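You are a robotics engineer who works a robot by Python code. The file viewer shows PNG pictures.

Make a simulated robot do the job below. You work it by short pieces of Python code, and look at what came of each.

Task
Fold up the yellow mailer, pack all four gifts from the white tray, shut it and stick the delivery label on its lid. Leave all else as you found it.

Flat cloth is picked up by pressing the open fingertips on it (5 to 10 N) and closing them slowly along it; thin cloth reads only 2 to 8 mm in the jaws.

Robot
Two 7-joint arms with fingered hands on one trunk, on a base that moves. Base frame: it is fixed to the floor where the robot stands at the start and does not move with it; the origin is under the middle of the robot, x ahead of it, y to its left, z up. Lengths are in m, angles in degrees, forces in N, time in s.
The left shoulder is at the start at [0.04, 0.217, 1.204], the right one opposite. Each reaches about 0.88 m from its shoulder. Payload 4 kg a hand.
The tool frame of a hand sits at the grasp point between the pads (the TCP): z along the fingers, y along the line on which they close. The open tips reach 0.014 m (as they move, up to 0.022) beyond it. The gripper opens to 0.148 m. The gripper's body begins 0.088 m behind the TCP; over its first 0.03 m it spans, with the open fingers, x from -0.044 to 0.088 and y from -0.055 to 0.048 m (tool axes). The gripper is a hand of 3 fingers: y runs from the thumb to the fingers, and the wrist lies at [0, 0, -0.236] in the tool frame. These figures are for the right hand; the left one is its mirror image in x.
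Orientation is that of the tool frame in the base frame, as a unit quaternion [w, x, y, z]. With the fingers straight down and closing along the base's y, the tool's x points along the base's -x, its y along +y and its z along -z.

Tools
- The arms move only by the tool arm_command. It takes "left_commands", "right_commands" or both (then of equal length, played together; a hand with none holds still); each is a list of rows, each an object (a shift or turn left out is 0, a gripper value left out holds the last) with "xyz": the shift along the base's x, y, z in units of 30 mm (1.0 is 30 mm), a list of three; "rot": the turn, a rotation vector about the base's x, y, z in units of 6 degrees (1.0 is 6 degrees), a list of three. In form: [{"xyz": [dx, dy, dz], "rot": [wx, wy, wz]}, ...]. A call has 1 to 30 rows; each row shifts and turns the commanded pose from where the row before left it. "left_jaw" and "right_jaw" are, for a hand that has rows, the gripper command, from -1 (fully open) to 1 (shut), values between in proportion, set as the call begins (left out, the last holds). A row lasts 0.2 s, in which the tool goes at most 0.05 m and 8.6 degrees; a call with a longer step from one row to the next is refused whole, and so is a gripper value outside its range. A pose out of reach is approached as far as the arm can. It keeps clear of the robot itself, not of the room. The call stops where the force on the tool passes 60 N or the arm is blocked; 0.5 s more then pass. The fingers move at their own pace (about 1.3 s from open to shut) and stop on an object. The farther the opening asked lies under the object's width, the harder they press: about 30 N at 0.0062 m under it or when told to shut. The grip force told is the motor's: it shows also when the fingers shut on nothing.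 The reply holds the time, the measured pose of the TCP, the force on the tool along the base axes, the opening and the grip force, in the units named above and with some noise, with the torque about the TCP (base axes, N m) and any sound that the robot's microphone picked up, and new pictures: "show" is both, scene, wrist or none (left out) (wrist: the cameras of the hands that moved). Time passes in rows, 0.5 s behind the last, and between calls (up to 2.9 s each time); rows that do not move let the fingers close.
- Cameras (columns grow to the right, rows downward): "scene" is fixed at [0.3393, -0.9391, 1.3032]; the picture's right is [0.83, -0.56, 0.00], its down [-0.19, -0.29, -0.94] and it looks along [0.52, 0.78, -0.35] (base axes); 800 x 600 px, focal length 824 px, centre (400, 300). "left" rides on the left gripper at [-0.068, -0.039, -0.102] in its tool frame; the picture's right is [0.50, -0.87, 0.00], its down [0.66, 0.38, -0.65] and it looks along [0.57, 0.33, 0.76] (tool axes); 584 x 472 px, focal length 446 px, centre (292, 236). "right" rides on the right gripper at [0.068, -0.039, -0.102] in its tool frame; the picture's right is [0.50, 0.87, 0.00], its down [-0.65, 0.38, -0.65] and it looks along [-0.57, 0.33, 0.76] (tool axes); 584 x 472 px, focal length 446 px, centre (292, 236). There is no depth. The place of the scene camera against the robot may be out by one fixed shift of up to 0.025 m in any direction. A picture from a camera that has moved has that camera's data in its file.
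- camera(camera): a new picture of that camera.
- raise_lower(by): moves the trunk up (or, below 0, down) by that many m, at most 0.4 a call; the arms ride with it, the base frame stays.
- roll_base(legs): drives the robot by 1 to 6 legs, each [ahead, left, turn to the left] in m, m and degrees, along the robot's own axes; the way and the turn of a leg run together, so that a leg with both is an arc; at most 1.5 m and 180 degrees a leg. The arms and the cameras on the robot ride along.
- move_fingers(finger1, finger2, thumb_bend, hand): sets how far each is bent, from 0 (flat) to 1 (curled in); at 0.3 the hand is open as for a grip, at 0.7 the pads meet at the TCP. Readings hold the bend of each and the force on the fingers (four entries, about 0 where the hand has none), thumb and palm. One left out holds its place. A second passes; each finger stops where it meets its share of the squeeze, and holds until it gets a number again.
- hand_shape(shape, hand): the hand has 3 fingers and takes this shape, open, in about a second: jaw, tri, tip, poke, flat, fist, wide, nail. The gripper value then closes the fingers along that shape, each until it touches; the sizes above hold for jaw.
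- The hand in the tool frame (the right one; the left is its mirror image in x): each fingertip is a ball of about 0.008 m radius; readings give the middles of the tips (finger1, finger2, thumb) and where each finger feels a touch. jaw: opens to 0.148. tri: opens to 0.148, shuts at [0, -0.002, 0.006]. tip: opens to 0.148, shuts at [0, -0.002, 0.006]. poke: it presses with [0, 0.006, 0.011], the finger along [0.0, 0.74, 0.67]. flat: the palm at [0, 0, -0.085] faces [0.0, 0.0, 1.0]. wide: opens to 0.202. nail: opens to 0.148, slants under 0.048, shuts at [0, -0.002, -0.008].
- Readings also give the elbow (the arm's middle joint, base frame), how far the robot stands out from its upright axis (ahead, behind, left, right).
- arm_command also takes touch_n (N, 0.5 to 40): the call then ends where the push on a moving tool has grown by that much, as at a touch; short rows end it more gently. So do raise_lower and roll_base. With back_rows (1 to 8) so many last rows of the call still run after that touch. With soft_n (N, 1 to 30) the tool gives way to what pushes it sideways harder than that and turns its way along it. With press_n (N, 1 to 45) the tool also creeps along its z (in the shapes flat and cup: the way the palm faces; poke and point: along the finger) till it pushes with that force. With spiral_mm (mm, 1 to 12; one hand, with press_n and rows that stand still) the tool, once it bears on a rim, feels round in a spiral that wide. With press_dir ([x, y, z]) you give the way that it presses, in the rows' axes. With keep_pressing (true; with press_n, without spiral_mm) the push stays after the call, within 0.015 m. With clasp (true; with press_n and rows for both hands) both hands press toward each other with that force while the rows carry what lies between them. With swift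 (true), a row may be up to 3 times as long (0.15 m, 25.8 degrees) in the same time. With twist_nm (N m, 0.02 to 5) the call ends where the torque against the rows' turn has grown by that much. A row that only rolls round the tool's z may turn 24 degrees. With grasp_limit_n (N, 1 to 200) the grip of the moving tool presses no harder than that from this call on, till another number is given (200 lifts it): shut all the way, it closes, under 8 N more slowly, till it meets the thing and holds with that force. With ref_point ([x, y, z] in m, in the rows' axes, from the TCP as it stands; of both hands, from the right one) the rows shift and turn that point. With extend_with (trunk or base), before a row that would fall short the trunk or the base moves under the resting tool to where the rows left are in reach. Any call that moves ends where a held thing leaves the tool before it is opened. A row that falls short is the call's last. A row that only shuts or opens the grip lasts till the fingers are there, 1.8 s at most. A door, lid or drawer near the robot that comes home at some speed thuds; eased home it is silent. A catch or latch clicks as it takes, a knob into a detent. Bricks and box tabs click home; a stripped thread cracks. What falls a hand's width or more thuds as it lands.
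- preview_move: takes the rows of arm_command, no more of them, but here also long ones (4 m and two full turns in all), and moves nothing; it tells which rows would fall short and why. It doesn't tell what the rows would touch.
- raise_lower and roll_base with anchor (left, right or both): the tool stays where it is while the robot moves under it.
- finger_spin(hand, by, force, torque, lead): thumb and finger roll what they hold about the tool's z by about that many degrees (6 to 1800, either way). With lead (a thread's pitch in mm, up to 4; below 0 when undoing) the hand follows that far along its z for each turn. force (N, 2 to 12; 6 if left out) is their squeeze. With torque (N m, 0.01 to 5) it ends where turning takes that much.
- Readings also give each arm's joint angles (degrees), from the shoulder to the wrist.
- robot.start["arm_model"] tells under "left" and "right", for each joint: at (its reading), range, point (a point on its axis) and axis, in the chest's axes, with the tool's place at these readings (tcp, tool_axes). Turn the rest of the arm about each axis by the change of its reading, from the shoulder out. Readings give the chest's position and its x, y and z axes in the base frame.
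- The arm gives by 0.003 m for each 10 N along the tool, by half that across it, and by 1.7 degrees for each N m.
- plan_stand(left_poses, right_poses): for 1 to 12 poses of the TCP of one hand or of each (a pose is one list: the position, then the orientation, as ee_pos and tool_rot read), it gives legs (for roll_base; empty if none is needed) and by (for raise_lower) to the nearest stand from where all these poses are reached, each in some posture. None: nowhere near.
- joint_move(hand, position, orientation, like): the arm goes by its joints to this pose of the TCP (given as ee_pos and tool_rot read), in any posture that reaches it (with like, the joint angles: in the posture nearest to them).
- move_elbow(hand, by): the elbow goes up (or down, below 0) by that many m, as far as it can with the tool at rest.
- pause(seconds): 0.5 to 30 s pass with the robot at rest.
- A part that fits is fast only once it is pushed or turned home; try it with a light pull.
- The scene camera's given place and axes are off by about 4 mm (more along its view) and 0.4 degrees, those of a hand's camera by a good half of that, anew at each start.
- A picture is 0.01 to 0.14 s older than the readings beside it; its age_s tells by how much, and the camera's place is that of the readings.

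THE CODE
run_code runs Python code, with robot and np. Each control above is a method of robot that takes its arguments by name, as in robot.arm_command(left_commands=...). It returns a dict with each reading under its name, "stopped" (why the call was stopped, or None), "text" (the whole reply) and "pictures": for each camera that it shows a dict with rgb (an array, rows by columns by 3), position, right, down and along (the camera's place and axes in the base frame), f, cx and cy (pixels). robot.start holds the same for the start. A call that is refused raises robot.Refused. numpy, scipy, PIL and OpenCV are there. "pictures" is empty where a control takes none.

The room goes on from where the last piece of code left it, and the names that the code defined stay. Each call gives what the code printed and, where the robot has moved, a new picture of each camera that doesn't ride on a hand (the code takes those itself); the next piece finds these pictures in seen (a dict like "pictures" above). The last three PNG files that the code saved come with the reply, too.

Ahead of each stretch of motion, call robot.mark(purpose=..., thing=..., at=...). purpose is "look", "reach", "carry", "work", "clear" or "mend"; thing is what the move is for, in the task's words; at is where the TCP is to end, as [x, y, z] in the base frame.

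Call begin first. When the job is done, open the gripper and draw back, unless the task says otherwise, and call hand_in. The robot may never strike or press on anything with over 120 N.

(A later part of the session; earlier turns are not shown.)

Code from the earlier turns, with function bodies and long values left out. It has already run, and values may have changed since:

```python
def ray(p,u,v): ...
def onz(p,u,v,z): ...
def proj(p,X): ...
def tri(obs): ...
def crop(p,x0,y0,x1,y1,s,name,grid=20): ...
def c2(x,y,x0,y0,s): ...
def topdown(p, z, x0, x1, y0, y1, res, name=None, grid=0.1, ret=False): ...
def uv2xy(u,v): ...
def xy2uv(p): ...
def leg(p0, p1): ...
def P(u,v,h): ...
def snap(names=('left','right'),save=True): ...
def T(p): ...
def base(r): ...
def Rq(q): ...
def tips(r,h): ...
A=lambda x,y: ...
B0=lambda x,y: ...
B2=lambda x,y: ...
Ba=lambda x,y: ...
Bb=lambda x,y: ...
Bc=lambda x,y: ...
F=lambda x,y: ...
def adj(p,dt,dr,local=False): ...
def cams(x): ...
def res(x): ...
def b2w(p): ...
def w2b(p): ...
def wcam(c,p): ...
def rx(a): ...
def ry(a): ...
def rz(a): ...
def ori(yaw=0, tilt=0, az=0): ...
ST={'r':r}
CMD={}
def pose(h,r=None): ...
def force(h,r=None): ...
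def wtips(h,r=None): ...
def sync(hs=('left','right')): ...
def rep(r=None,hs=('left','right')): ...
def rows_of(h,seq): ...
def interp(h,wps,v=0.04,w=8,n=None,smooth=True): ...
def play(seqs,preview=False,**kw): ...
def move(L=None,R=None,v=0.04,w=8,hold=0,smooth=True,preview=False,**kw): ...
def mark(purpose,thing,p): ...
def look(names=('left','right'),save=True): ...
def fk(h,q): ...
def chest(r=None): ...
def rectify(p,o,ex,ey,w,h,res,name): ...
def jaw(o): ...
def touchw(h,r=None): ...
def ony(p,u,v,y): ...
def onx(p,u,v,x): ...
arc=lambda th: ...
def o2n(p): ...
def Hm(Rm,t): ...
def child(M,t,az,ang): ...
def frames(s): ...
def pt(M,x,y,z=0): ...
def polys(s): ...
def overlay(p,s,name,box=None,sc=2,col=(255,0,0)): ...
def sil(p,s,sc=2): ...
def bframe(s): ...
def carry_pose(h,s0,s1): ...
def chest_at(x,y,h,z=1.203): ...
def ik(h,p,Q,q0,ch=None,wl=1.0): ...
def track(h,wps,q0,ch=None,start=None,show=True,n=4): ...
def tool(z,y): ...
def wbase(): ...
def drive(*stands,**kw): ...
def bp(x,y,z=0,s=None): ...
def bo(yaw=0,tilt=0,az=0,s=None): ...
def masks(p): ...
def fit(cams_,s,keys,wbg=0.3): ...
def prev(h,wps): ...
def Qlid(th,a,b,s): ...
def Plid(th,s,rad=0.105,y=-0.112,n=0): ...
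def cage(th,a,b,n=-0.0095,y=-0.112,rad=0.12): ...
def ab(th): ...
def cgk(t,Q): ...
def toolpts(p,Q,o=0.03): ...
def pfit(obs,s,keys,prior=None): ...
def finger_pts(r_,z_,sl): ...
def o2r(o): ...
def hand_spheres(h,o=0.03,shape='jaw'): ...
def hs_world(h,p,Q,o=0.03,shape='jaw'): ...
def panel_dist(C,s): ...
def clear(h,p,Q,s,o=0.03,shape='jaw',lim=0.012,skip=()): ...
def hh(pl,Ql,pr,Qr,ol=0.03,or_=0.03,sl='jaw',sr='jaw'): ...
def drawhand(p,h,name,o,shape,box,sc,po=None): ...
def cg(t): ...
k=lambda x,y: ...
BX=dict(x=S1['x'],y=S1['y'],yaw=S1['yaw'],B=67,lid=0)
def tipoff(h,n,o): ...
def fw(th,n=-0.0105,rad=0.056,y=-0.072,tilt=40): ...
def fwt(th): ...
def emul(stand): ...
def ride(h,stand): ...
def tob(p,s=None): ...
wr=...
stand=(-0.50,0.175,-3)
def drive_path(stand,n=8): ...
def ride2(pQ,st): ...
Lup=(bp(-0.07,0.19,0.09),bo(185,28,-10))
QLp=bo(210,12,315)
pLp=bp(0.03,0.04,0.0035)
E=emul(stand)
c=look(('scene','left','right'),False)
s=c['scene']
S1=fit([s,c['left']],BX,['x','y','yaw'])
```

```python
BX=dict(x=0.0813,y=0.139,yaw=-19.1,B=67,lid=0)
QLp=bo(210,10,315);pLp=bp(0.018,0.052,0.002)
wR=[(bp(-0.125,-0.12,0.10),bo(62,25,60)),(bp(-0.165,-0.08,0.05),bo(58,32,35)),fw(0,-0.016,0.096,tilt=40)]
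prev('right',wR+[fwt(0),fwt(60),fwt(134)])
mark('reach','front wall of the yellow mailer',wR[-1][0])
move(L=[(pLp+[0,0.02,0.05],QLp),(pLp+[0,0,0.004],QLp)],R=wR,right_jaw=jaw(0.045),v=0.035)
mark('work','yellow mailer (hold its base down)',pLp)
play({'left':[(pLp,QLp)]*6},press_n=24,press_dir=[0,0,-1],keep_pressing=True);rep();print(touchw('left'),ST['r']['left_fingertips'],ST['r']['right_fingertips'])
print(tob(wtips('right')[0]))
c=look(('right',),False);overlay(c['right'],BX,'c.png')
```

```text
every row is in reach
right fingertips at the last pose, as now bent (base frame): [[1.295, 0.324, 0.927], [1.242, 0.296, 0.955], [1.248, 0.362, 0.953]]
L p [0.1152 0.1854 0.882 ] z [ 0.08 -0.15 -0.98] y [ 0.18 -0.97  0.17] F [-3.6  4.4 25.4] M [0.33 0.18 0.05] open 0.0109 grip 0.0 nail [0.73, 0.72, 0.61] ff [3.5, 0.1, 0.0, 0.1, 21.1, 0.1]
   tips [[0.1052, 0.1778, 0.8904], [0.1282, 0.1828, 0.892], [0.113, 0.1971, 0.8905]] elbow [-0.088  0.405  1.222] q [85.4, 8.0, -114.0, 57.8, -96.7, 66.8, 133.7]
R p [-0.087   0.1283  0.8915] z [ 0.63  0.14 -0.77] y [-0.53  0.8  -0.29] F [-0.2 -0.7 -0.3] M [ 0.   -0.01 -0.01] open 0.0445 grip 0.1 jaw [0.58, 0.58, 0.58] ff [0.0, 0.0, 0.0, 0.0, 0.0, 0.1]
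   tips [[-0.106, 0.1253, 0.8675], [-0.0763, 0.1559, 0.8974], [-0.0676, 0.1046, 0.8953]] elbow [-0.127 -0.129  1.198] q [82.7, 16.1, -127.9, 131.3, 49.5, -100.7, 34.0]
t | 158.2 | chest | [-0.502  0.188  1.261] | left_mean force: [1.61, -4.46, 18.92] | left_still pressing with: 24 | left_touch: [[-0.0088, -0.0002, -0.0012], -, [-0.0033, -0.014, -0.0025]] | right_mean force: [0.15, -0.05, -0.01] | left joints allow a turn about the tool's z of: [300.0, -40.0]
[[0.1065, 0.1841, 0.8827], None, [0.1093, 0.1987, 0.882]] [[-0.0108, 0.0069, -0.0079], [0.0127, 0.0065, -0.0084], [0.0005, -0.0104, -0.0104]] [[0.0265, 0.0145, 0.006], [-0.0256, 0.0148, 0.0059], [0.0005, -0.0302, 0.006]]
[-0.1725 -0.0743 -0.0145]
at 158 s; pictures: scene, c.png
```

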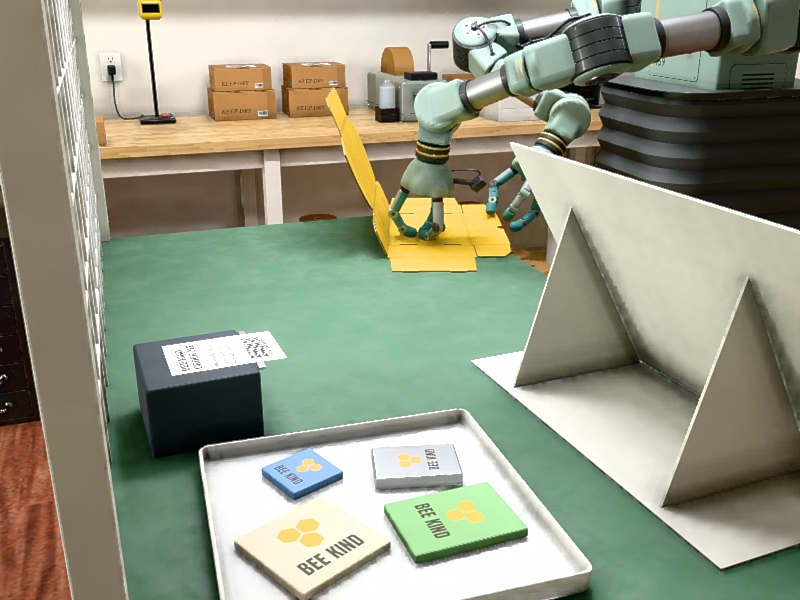

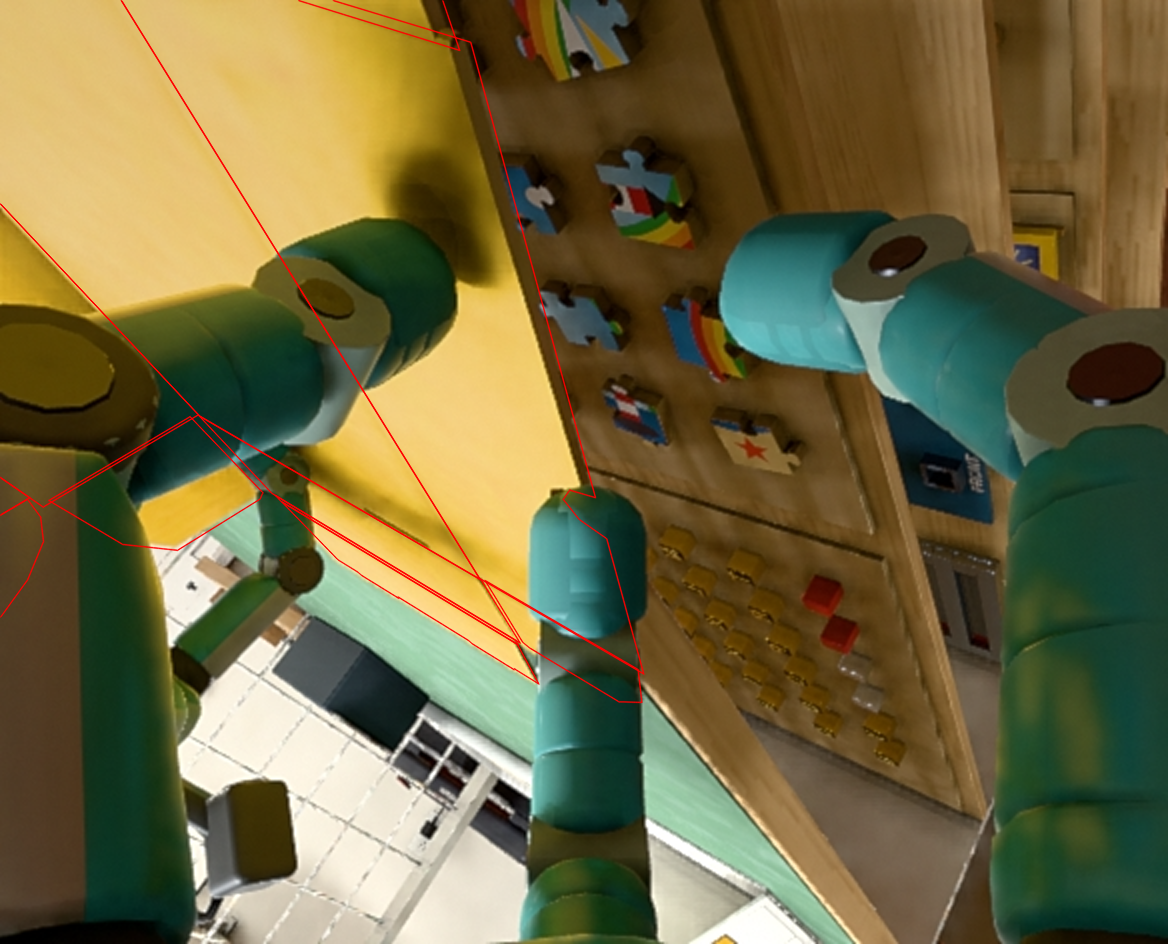

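```python
def fwt(th): return fw(th,tilt=np.interp(th,[0,70,138],[40,38,30]))
for th in (90,110,125,135): print(th,clear('left',*pose('left'),{**BX,'F':th},0.011,'nail',skip=('base',),lim=0.008),'|',hh(*pose('left'),*fwt(th),0.011,0.045,'nail'))
mark('work','front wall of the yellow mailer',fwt(134)[0])
seq=interp('right',[fw(0,-0.016,0.058,tilt=40)],v=0.02)+[fwt(t) for t in (2,8,16,24,32,38)]
r=play({'right':seq});print(r['right_finger forces'],r['left_finger forces'],force('right'),pose('left')[0],tob(wtips('right')[0]))
r=play({'right':[fwt(t) for t in list(np.arange(43,130,8.5))+[132,134]]});rep()
c=look(('scene','right'),False);s=c['scene']
overlay(s,{**BX,'F':133},'a.png',(280,30,560,290),4);overlay(c['right'],{**BX,'F':133},'c.png')
```

```text
90 table-th1:-1 table-thtip:-0 table-th0:-0 table-f1tip:2 table-f2tip:4 table-f10:4 table-f20:6 table-f11:6 | palm-f21:56
110 table-th1:-1 table-thtip:-0 table-th0:-0 table-f1tip:2 table-f2tip:4 table-f10:4 table-f20:6 table-f11:6 | palm-f21:43
125 table-th1:-1 table-thtip:-0 table-th0:-0 table-f1tip:2 table-f2tip:4 table-f10:4 table-f20:6 table-f11:6 | palm-f21:36
135 table-th1:-1 table-thtip:-0 table-th0:-0 table-f1tip:2 table-f2tip:4 table-f10:4 F-f12:4 F-th2:5 table-f20:6 table-f11:6 | palm-f21:33
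[5.1, 0.1, 0.0, 0.0, 0.1, 0.0] [0.1, 0.0, 0.0, 0.1, 24.9, 0.1] [-0.0025  1.2369 -5.7   ] [0.1178 0.1844 0.8854] [-0.13   -0.0712  0.0237]
L p [0.1187 0.1826 0.8848] z [ 0.09 -0.15 -0.98] y [ 0.18 -0.97  0.17] F [ 1.1 -0.7 23. ] M [0.31 0.19 0.01] open 0.0112 grip 0.1 nail [0.72, 0.72, 0.61] ff [0.0, 0.0, 0.0, 0.0, 22.8, 0.0]
   tips [[0.1084, 0.1749, 0.8933], [0.1305, 0.1802, 0.8938], [0.1153, 0.1972, 0.8916]] elbow [-0.085  0.404  1.222] q [85.6, 7.9, -113.8, 57.8, -96.6, 66.8, 133.6]
R p [0.0381 0.0893 0.9542] z [ 0.49  0.12 -0.86] y [-0.57  0.79 -0.22] F [-3.1  2.   0.2] M [ 0.05  0.1  -0.08] open 0.0436 grip 0.0 jaw [0.59, 0.58, 0.58] ff [3.6, 0.0, 0.0, 0.0, 0.1, 0.0]
   tips [[0.0164, 0.0871, 0.9344], [0.0493, 0.1171, 0.9576], [0.058, 0.0658, 0.9554]] elbow [-0.139 -0.173  1.295] q [97.8, 24.0, -121.1, 111.7, 68.8, -65.6, -8.8]
t | 164.0 | chest | [-0.5    0.188  1.261] | left_still pressing with: 24 | left_touch: [-, -, [-0.0042, -0.0164, -0.002]] | right_touch: [[0.0256, 0.0109, 0.0156], -, -] | right joints allow a turn about the tool's z of: [190.0, -180.0]
at 164 s; pictures: scene, a.png, c.png
```

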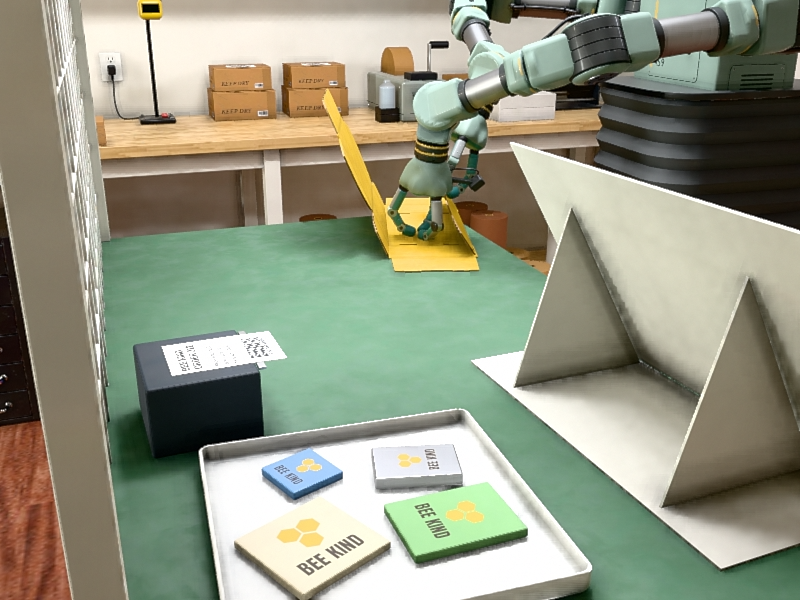

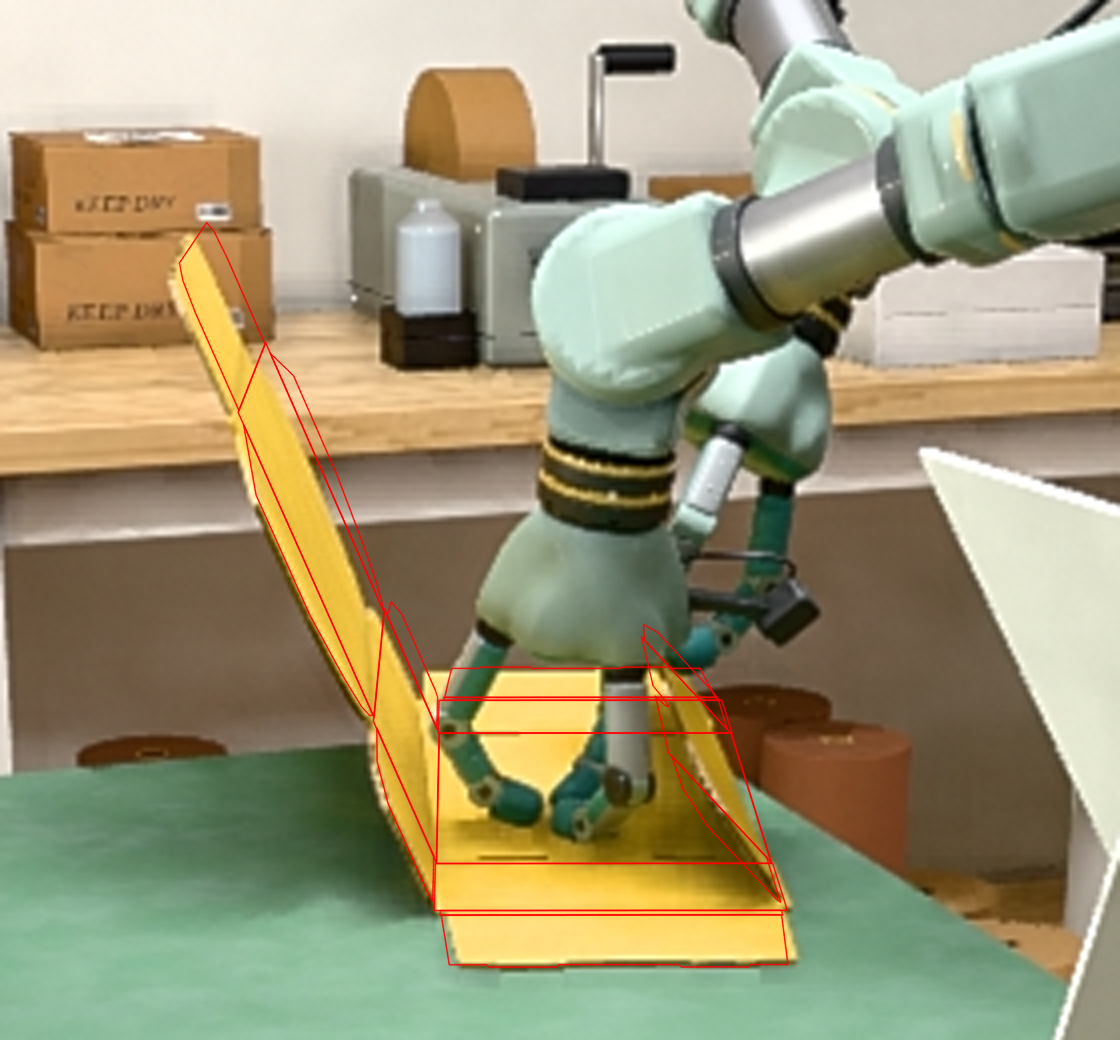

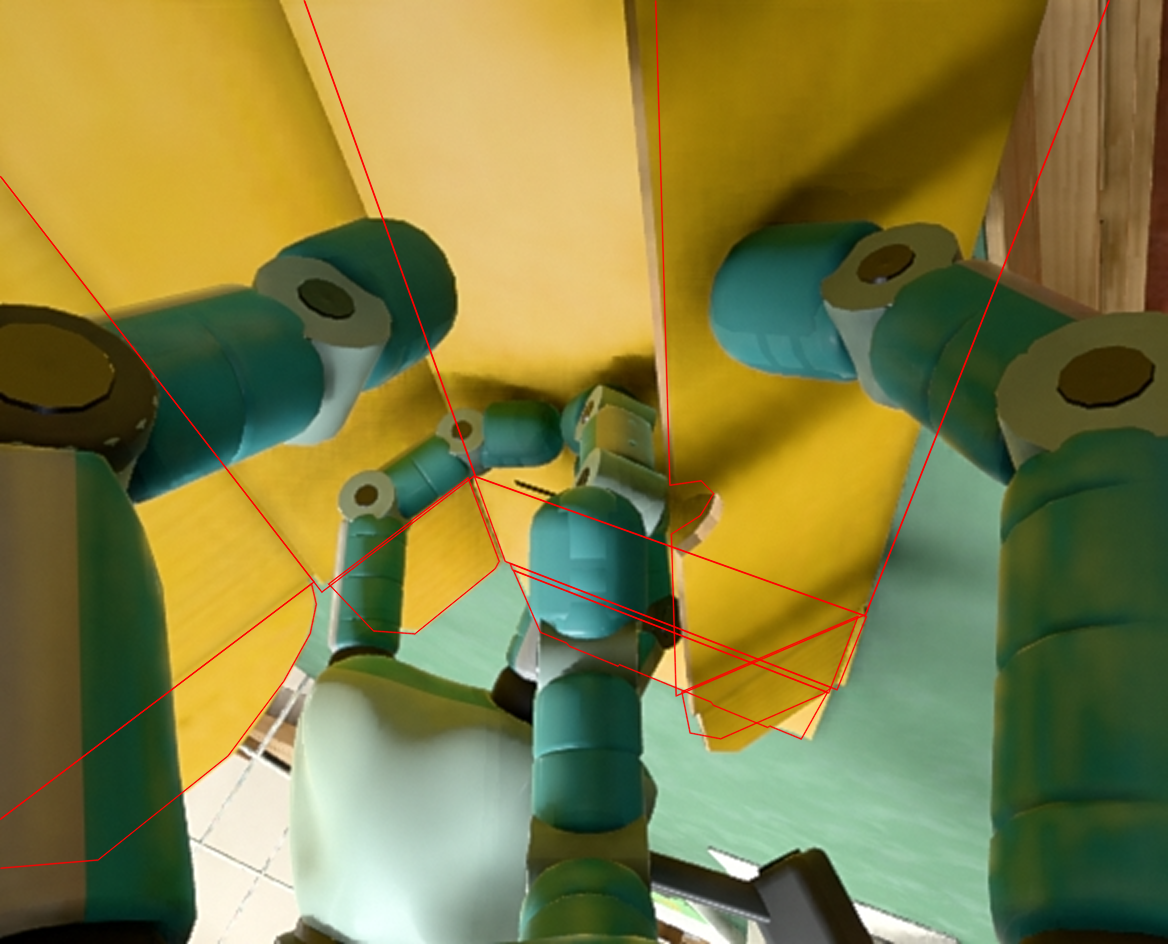

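```python
k=lambda x,y:np.array(c2(x,y,280,30,4));k2=lambda x,y:np.array(c2(x,y,0,0,2));Rr=c['right']
S1=pfit([(s,'iL',.066,-.068,k(459,964)),(s,'iL',.066,.068,k(797,960)),(s,'iR',.066,.068,k(425,672)),(s,'eBR',.046,.063,k(371,606)),(s,'tuck',.064,-.085,k(191,233)),(s,'base',.039,.109,k(512,857)),(Rr,'F',.068,.01,k2(668,484)),(Rr,'eFL',.07,.05,k2(735,750))],{**BX,'F':128},['x','y','yaw','B','F']);print(S1)
BX=dict(x=S1['x'],y=S1['y'],yaw=S1['yaw'],B=S1['B'],lid=0)
print(clear('left',*pose('left'),{**BX,'F':137},0.011,'nail',skip=('base',),lim=0.008))
mark('work','front wall of the yellow mailer',fwt(137)[0])
r=play({'right':[fwt(t) for t in (132,135,137,137)]});print(r['right_finger forces'],r['left_finger forces'])
mark('clear','front wall of the yellow mailer',bp(-0.13,-0.17,0.09))
seq=[fwt(t) for t in (132,122,110,98,86,74,62)]
play({'right':seq});rep(hs=['right'])
c=look(('scene','right'),False);s=c['scene']
S1=fit([c['right']],{**BX,'F':70},['F']);print(S1)
overlay(s,S1,'a.png',(280,30,560,290),4);overlay(c['right'],S1,'c.png')
```

```text
res [ 0.5 -0.8  0.1 -0.8  0.6 -1.4  0.2 -1.4 -0.6 -2.4  0.6 -0.3 -0.4  0.7  0.1 -0.9]
{'x': 0.0829, 'y': 0.1306, 'yaw': -17.0852, 'B': 66.5922, 'lid': 0, 'F': 126.0462}
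table-th1:2 F-f12:2 table-thtip:2 table-th0:3 table-f1tip:5 F-th2:6 F-f11:7
[4.4, 0.0, 0.0, 0.0, 0.1, 0.0] [0.0, 0.0, 0.0, 0.0, 22.5, 0.0]
R p [-0.0278  0.1008  0.9507] z [ 0.6   0.16 -0.78] y [-0.56  0.78 -0.28] F [-0.5  0.1 -0.2] M [-0.02 -0.   -0.04] open 0.0445 grip 0.0 jaw [0.58, 0.58, 0.58] ff [0.0, 0.0, 0.1, 0.0, 0.0, 0.0]
   tips [[-0.0478, 0.0963, 0.9262], [-0.0181, 0.1289, 0.9562], [-0.0074, 0.078, 0.9541]] elbow [-0.145 -0.187  1.262] q [92.5, 25.8, -121.1, 128.8, 54.4, -83.4, 12.4]
t | 167.9 | chest | [-0.5    0.187  1.261] | left_still pressing with: 24 | left_touch: [-, -, [-0.0037, -0.016, -0.0018]] | right joints allow a turn about the tool's z of: [230.0, -200.0]
{'x': 0.0829, 'y': 0.1306, 'yaw': -17.0852, 'B': 66.5922, 'lid': 0, 'F': 68.9688}
at 168 s; pictures: scene, a.png, c.png
```

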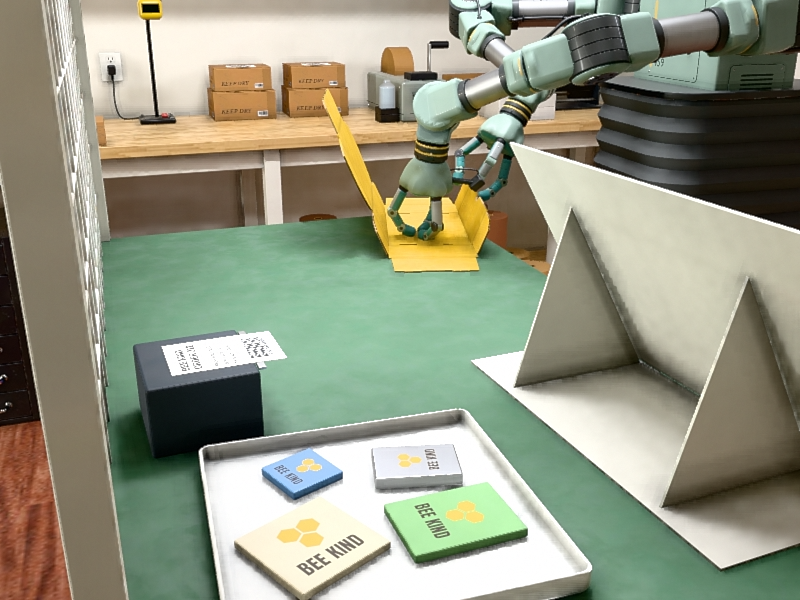

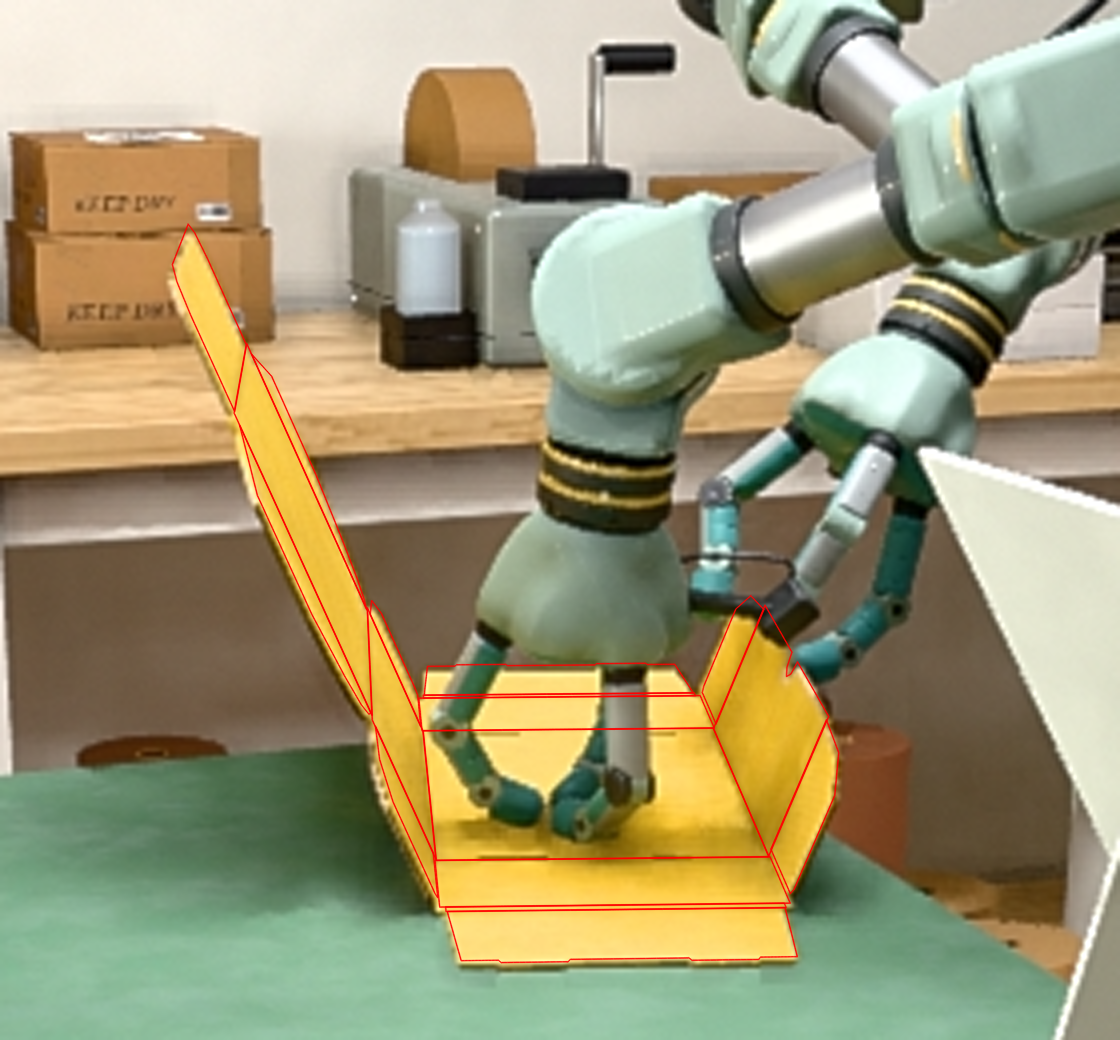

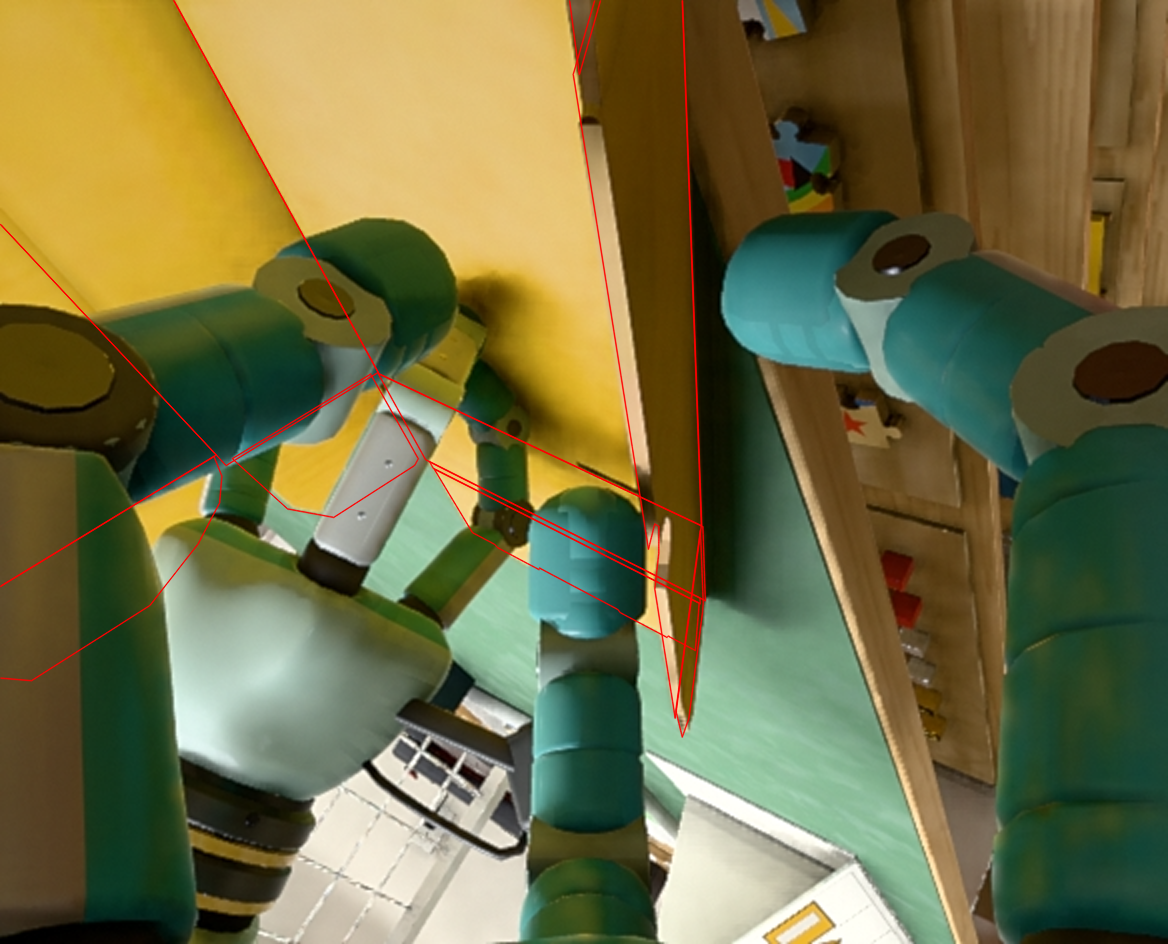

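```python
cl=look(('left',),False)['left']
S2=pfit([(s,'iL',.066,-.068,k(459,965)),(s,'iL',.066,.068,k(797,961)),(s,'iR',.066,.068,k(425,672)),(s,'eBR',.046,.063,k(371,606)),(s,'base',.039,.109,k(512,857)),(s,'base',.039,-.109,k(490,733))],{**BX},['x','y','yaw']);print(S2)
BX=dict(x=S2['x'],y=S2['y'],yaw=S2['yaw'],B=66.5,F=69,lid=0)
overlay(cl,BX,'a.png')
def o2r(o): return float(np.interp(o,[0,0.0305,0.04,0.06,0.085,0.1235,0.148,0.202],[0.008,0.0235,0.0285,0.0376,0.05,0.07,0.082,0.111]))
def o2z(o): return float(np.interp(o,[0,0.148,0.175,0.202],[0.006,0.006,0.0,-0.012]))
def hand_spheres(h,o=0.03,shape='jaw'):
    os_=o if isinstance(o,(list,tuple)) else [o]*3;S_=[];N=[]
    for n,az,o in zip(('f1','f2','th'),(30,150,270) if h=='right' else (150,30,270),os_):
        r_=o2r(o)
        if shape=='nail' and r_<0.06: z_=np.interp(r_,[0.0208,0.0376,0.06],[-0.0077,-0.001,0.006]);sl=np.interp(r_,[0.008,0.0208,0.0376,0.06],[80,72,30,15])
        else: z_=o2z(o);sl=np.interp(r_,[0.008,0.0286,0.05,0.082,0.111],[56,42,25,-3,-32])
        e=np.array([np.cos(np.radians(az)),np.sin(np.radians(az)),0]);q=[e*a+[0,0,b] for a,b in finger_pts(r_,z_,sl)]
        for j,(a,b,m) in enumerate(zip(q,q[1:],(3,4,5))):
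            for t in np.arange(m)/m: S_.append([*(a+(b-a)*t),0.008 if j==0 else 0.009]);N.append(n+('tip' if j==0 and t==0 else str(j)))
        S_.append([*(e*0.033+[0,0,-0.107]),0.021]);N.append('palm')
    S_+=[[0,0,-0.122,0.037],[0,0,-0.16,0.03],[0,0,-0.19,0.032],[0,0,-0.236,0.055]];N+=['palm','neck','neck','wrist']
    sg=1 if h=='right' else -1
    S_+=[[sg*0.072,-0.042,-0.108,0.017],[sg*0.05,-0.03,-0.115,0.01]];N+=['cam','cam']
    return np.array(S_),N
def tipoff(h,n,o):
    az={'f1':30 if h=='right' else 150,'f2':150 if h=='right' else 30,'th':270}[n];r_=o2r(o)
    return np.array([r_*np.cos(np.radians(az)),r_*np.sin(np.radians(az)),o2z(o)])
def earR(y,h,o,tilt=62):
    Q=bo(60,tilt,90);return bp(0,y,h)-Q@(tipoff('right','f1',o)+tipoff('right','th',o))/2,Q
def ear_angle(h,p,Q,o,n,key,s):
    t=p+Q@tipoff(h,n,o);M=frames({**s,key:0})[key];l=(np.linalg.inv(M)@np.r_[t,1])[:3];r_=np.hypot(l[0],l[2])
    return (np.degrees(np.arctan2(l[2],l[0]))+90)%360-90+np.degrees(np.arcsin(0.0095/r_)),r_,abs(l[1])
for y,h,o in ((-0.205,0.022,0.202),(-0.162,0.02,0.202),(-0.155,0.03,0.15),(-0.145,0.04,0.091),(-0.11,0.045,0.091),(-0.08,0.045,0.091)):
    p,Q=earR(y,h,o);a=ear_angle('right',p,Q,o,'f1','eFR',BX);b_=ear_angle('right',p,Q,o,'th','eBR',BX)
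    st={**BX,'eFR':max(0,a[0]) if y>-0.2 else 0,'eBR':max(0,b_[0]) if y>-0.2 else 0}
    print(tob(p),np.round(a,3),np.round(b_,3),clear('right',p,Q,st,o,lim=0.008),'|',hh(*pose('left'),p,Q,0.011,o,'nail'))
wR=[(CMD['right'][0]+[-0.012,-0.005,0.015],CMD['right'][1]),(bp(-0.10,-0.17,0.10),bo(60,42,55)),earR(-0.235,0.045,0.202)]
for a in interp('right',wR): print(clear('right',*a,BX,0.045),end=';')
print(clear('right',*wR[-1],BX,0.202,lim=0.02))
prev('right',wR+[earR(-0.162,0.02,0.202),earR(-0.08,0.045,0.091)])
```

```text
res [ 0.  -0.  -0.1 -0.   0.1 -0.8 -0.4 -0.8  0.2  0.5  0.1  0.7]
{'x': 0.0855, 'y': 0.1354, 'yaw': -17.0609, 'B': 66.5922, 'lid': 0}
[ 0.     -0.1683  0.0654] [-2.024  0.093  0.028] [-1.25   0.093  0.029]  | palm-f2tip:149
[-0.     -0.1253  0.0634] [-4.575  0.051  0.027] [-3.241  0.051  0.027] eFR-f11:-9 eBR-th1:-7 eBR-th0:-7 eFR-f10:-6 eBR-thtip:2 eFR-f1tip:3 | palm-f2tip:109
[-0.     -0.1404  0.0693] [28.97   0.044  0.027] [30.318  0.045  0.027] eFR-f1tip:-1 eBR-thtip:-1 eFR-f11:0 eBR-th1:0 eFR-f10:1 eBR-th0:1 | palm-f2tip:112
[-0.     -0.1378  0.0663] [61.782  0.052  0.027] [62.382  0.053  0.026] eBR-thtip:-1 eFR-f1tip:-0 eBR-th0:6 eFR-f10:6 | palm-f2tip:119
[-0.     -0.1028  0.0713] [106.351   0.042   0.032] [105.838   0.044   0.03 ] eBR-thtip:-1 eFR-f1tip:-0 eFR-f10:5 eBR-th0:5 | palm-f2tip:85
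[-0.     -0.0728  0.0713] [137.822   0.053   0.032] [136.746   0.054   0.03 ] eBR-thtip:-1 eFR-f1tip:-0 eFR-f10:3 eBR-th0:3 eFR-f11:8 | palm-f2tip:55
;;;;;;;;;
every row is in reach
right fingertips at the last pose, as now bent (base frame): [[1.271, 0.343, 0.937], [1.238, 0.339, 0.978], [1.226, 0.37, 0.938]]
at 168 s; pictures: scene, a.png
```

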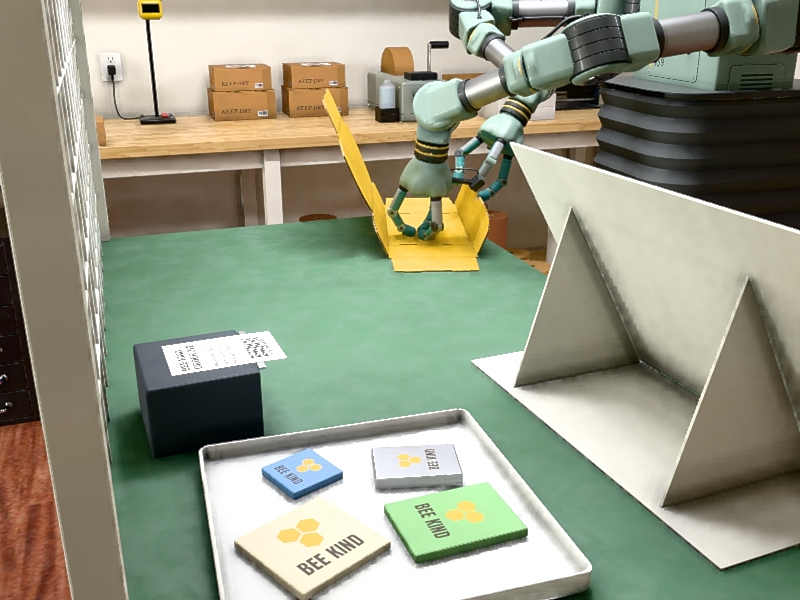

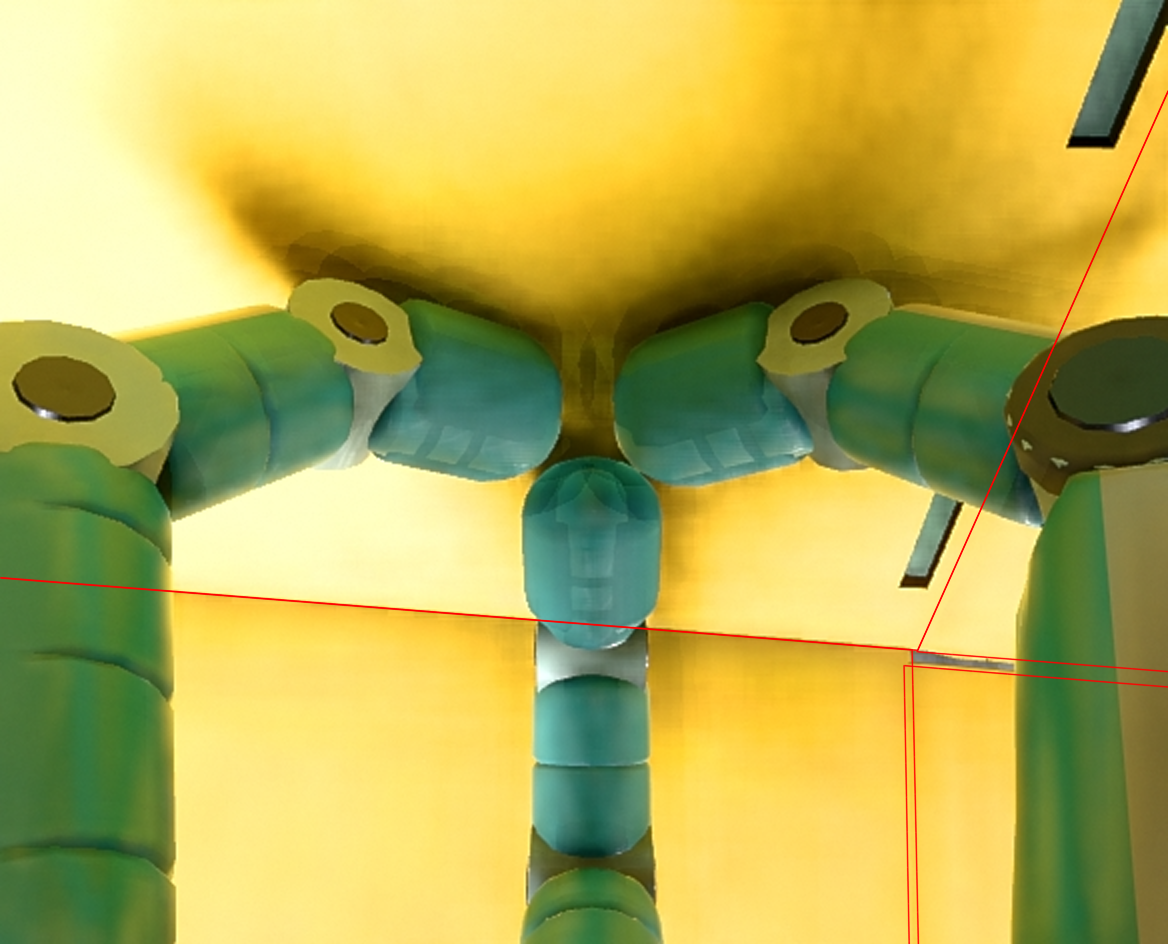

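```python
mark('reach','right ears of the yellow mailer',earR(-0.178,0.02,0.202)[0])
move(R=wR)
ST['r']=robot.hand_shape(shape='wide',hand='right');print(ST['r']['right_fingertips'],ST['r']['right_opening'])
p,Q=earR(-0.180,0.02,0.202);print(clear('right',p,Q,BX,0.202))
move(R=[(p,Q)],v=0.025);rep(hs=['right']);print([tob(t) for t in wtips('right')])
c=look(('scene','right'),False);s=c['scene']
drawhand(s,['right'],'a.png',[0.202],['jaw'],(280,80,560,290),4);overlay(c['right'],BX,'c.png')
```

```text
[[0.0943, 0.0538, -0.011], [-0.094, 0.0537, -0.0102], [-0.0003, -0.1026, -0.0076]] 0.1684
eBR-th0:-2 eFR-f10:-1 eFR-f11:2 eBR-th1:2 eBR-thtip:2 eFR-f1tip:3
R p [0.0409 0.0005 0.9458] z [ 0.26  0.84 -0.47] y [-0.76  0.48  0.44] F [-0.6 -1.3  0.2] M [-0.02 -0.03  0.02] open 0.2021 grip 0.1 wide [0.04, 0.04, 0.0] ff [0.7, 0.0, 0.0, 0.0, 0.4, 0.1]
   tips [[-0.0608, -0.0066, 0.9021], [0.0527, 0.0398, 1.0493], [0.1198, -0.0642, 0.9044]] elbow [-0.298 -0.252  1.033] q [34.6, 37.5, -29.5, 83.2, 122.5, -79.0, -102.1]
t | 174.9 | chest | [-0.5    0.185  1.264] | left_still pressing with: 24 | left_touch: [-, -, [-0.004, -0.0166, -0.0019]] | right_touch: [[0.0831, 0.0491, -0.0192], -, [-0.001, -0.0992, -0.0186]] | right joints allow a turn about the tool's z of: [310.0, -80.0]
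[array([-0.0982, -0.1787,  0.0201]), array([-0.0033, -0.1011,  0.1673]), array([ 0.0914, -0.1807,  0.0224])]
at 175 s; pictures: scene, a.png, c.png
```

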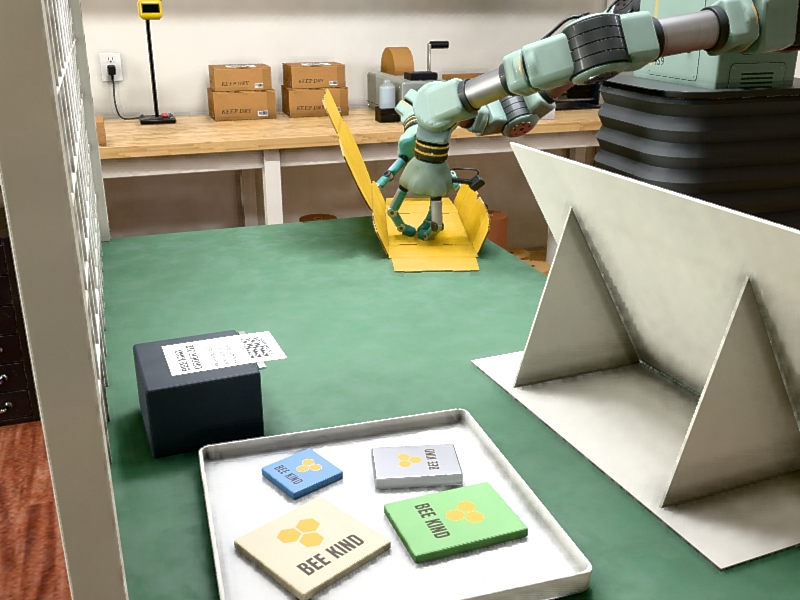

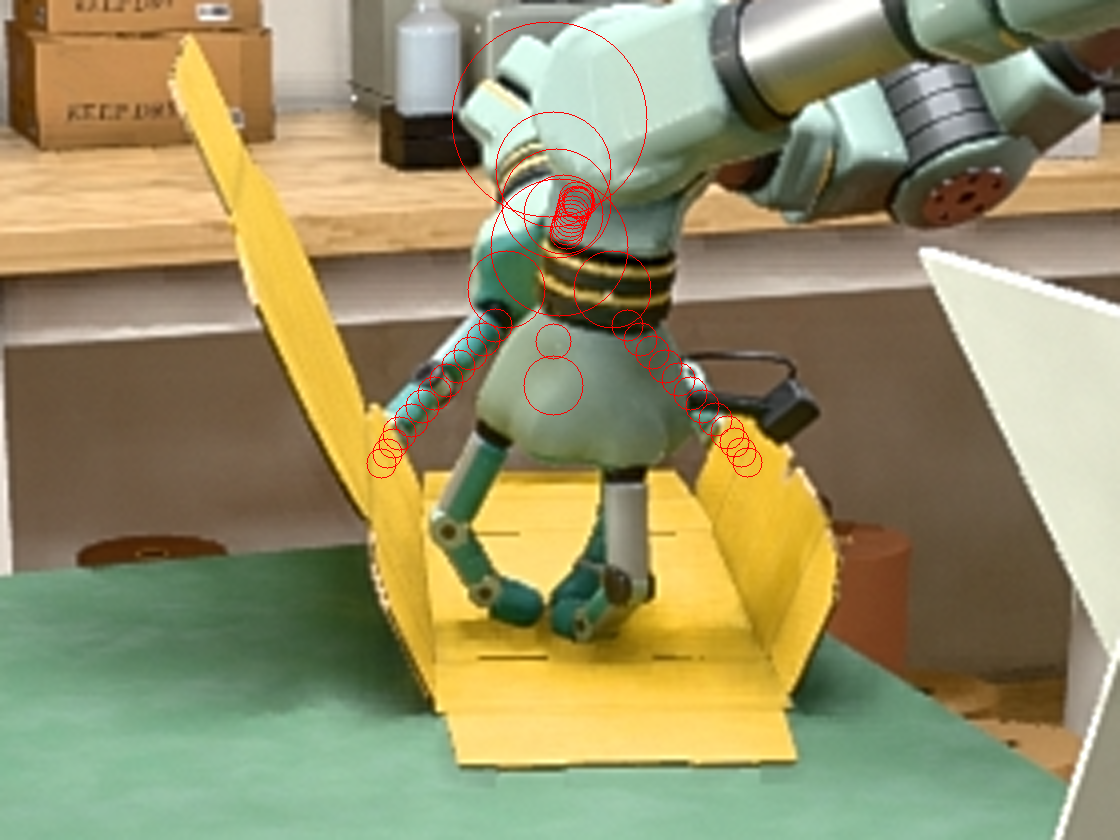

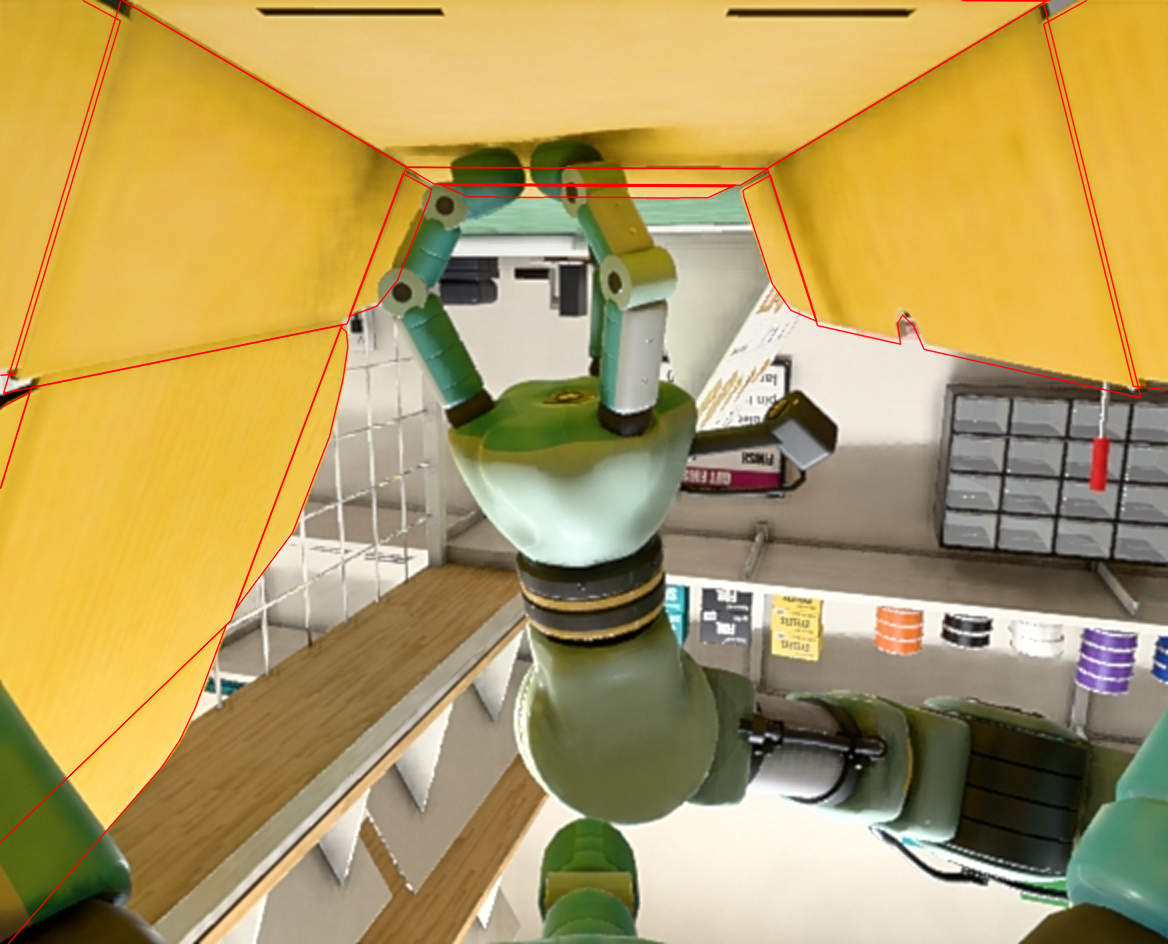

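```python
def jw(o): return float(1-2*o/0.202)
p0,Q=CMD['right'];pe,_=earR(-0.081,0.045,0.091)
mark('work','right ears of the yellow mailer',pe)
pm=earR(-0.143,0.04,0.091)[0]
seq=[(p0+(pm-p0)*t,Q) for t in (0,0.2,0.5,0.8,1)]
r=play({'right':seq},right_jaw=jw(0.091));rep(hs=['right']);print([tob(t) for t in wtips('right')])
c=look(('right',),False);overlay(c['right'],{**BX,'eFR':63,'eBR':63},'b.png')
t_=[tob(t) for t in wtips('right')]
if abs(t_[0][0])<0.06 and abs(t_[2][0])<0.06:
    move(R=[(pe,Q)],v=0.014,hold=1);rep(hs=['right']);print([tob(t) for t in wtips('right')])
c=look(('scene','right'),False);s=c['scene']
st={**BX,'eFR':135,'eBR':135}
overlay(s,st,'a.png',(280,80,560,290),4);overlay(c['right'],st,'c.png')
```

```text
R p [0.0433 0.0048 0.9492] z [ 0.25  0.84 -0.48] y [-0.76  0.48  0.43] F [-2.1 -6.1 -1.3] M [-0.12 -0.01  0.36] open 0.1752 grip 5.6 wide [0.03, 0.43, 0.0] ff [4.6, 0.0, 0.1, 0.1, 0.8, 0.0]
   tips [[-0.0586, -0.005, 0.9049], [0.0534, 0.0361, 0.9977], [0.123, -0.058, 0.9086]] elbow [-0.292 -0.248  1.034] q [35.6, 36.9, -30.2, 83.2, 122.0, -79.4, -101.3]
t | 176.6 | chest | [-0.5    0.185  1.262] | left_still pressing with: 24 | left_touch: [-, -, [-0.0035, -0.0152, -0.0021]] | right_touch: [[0.0821, 0.0484, -0.0263], -, [-0.0016, -0.0965, -0.0269]] | right joints allow a turn about the tool's z of: [310.0, -80.0]
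[array([-0.0965, -0.1765,  0.0229]), array([-0.0016, -0.1043,  0.1157]), array([ 0.0926, -0.1739,  0.0266])]
at 177 s; pictures: scene, b.png, a.png, c.png
```

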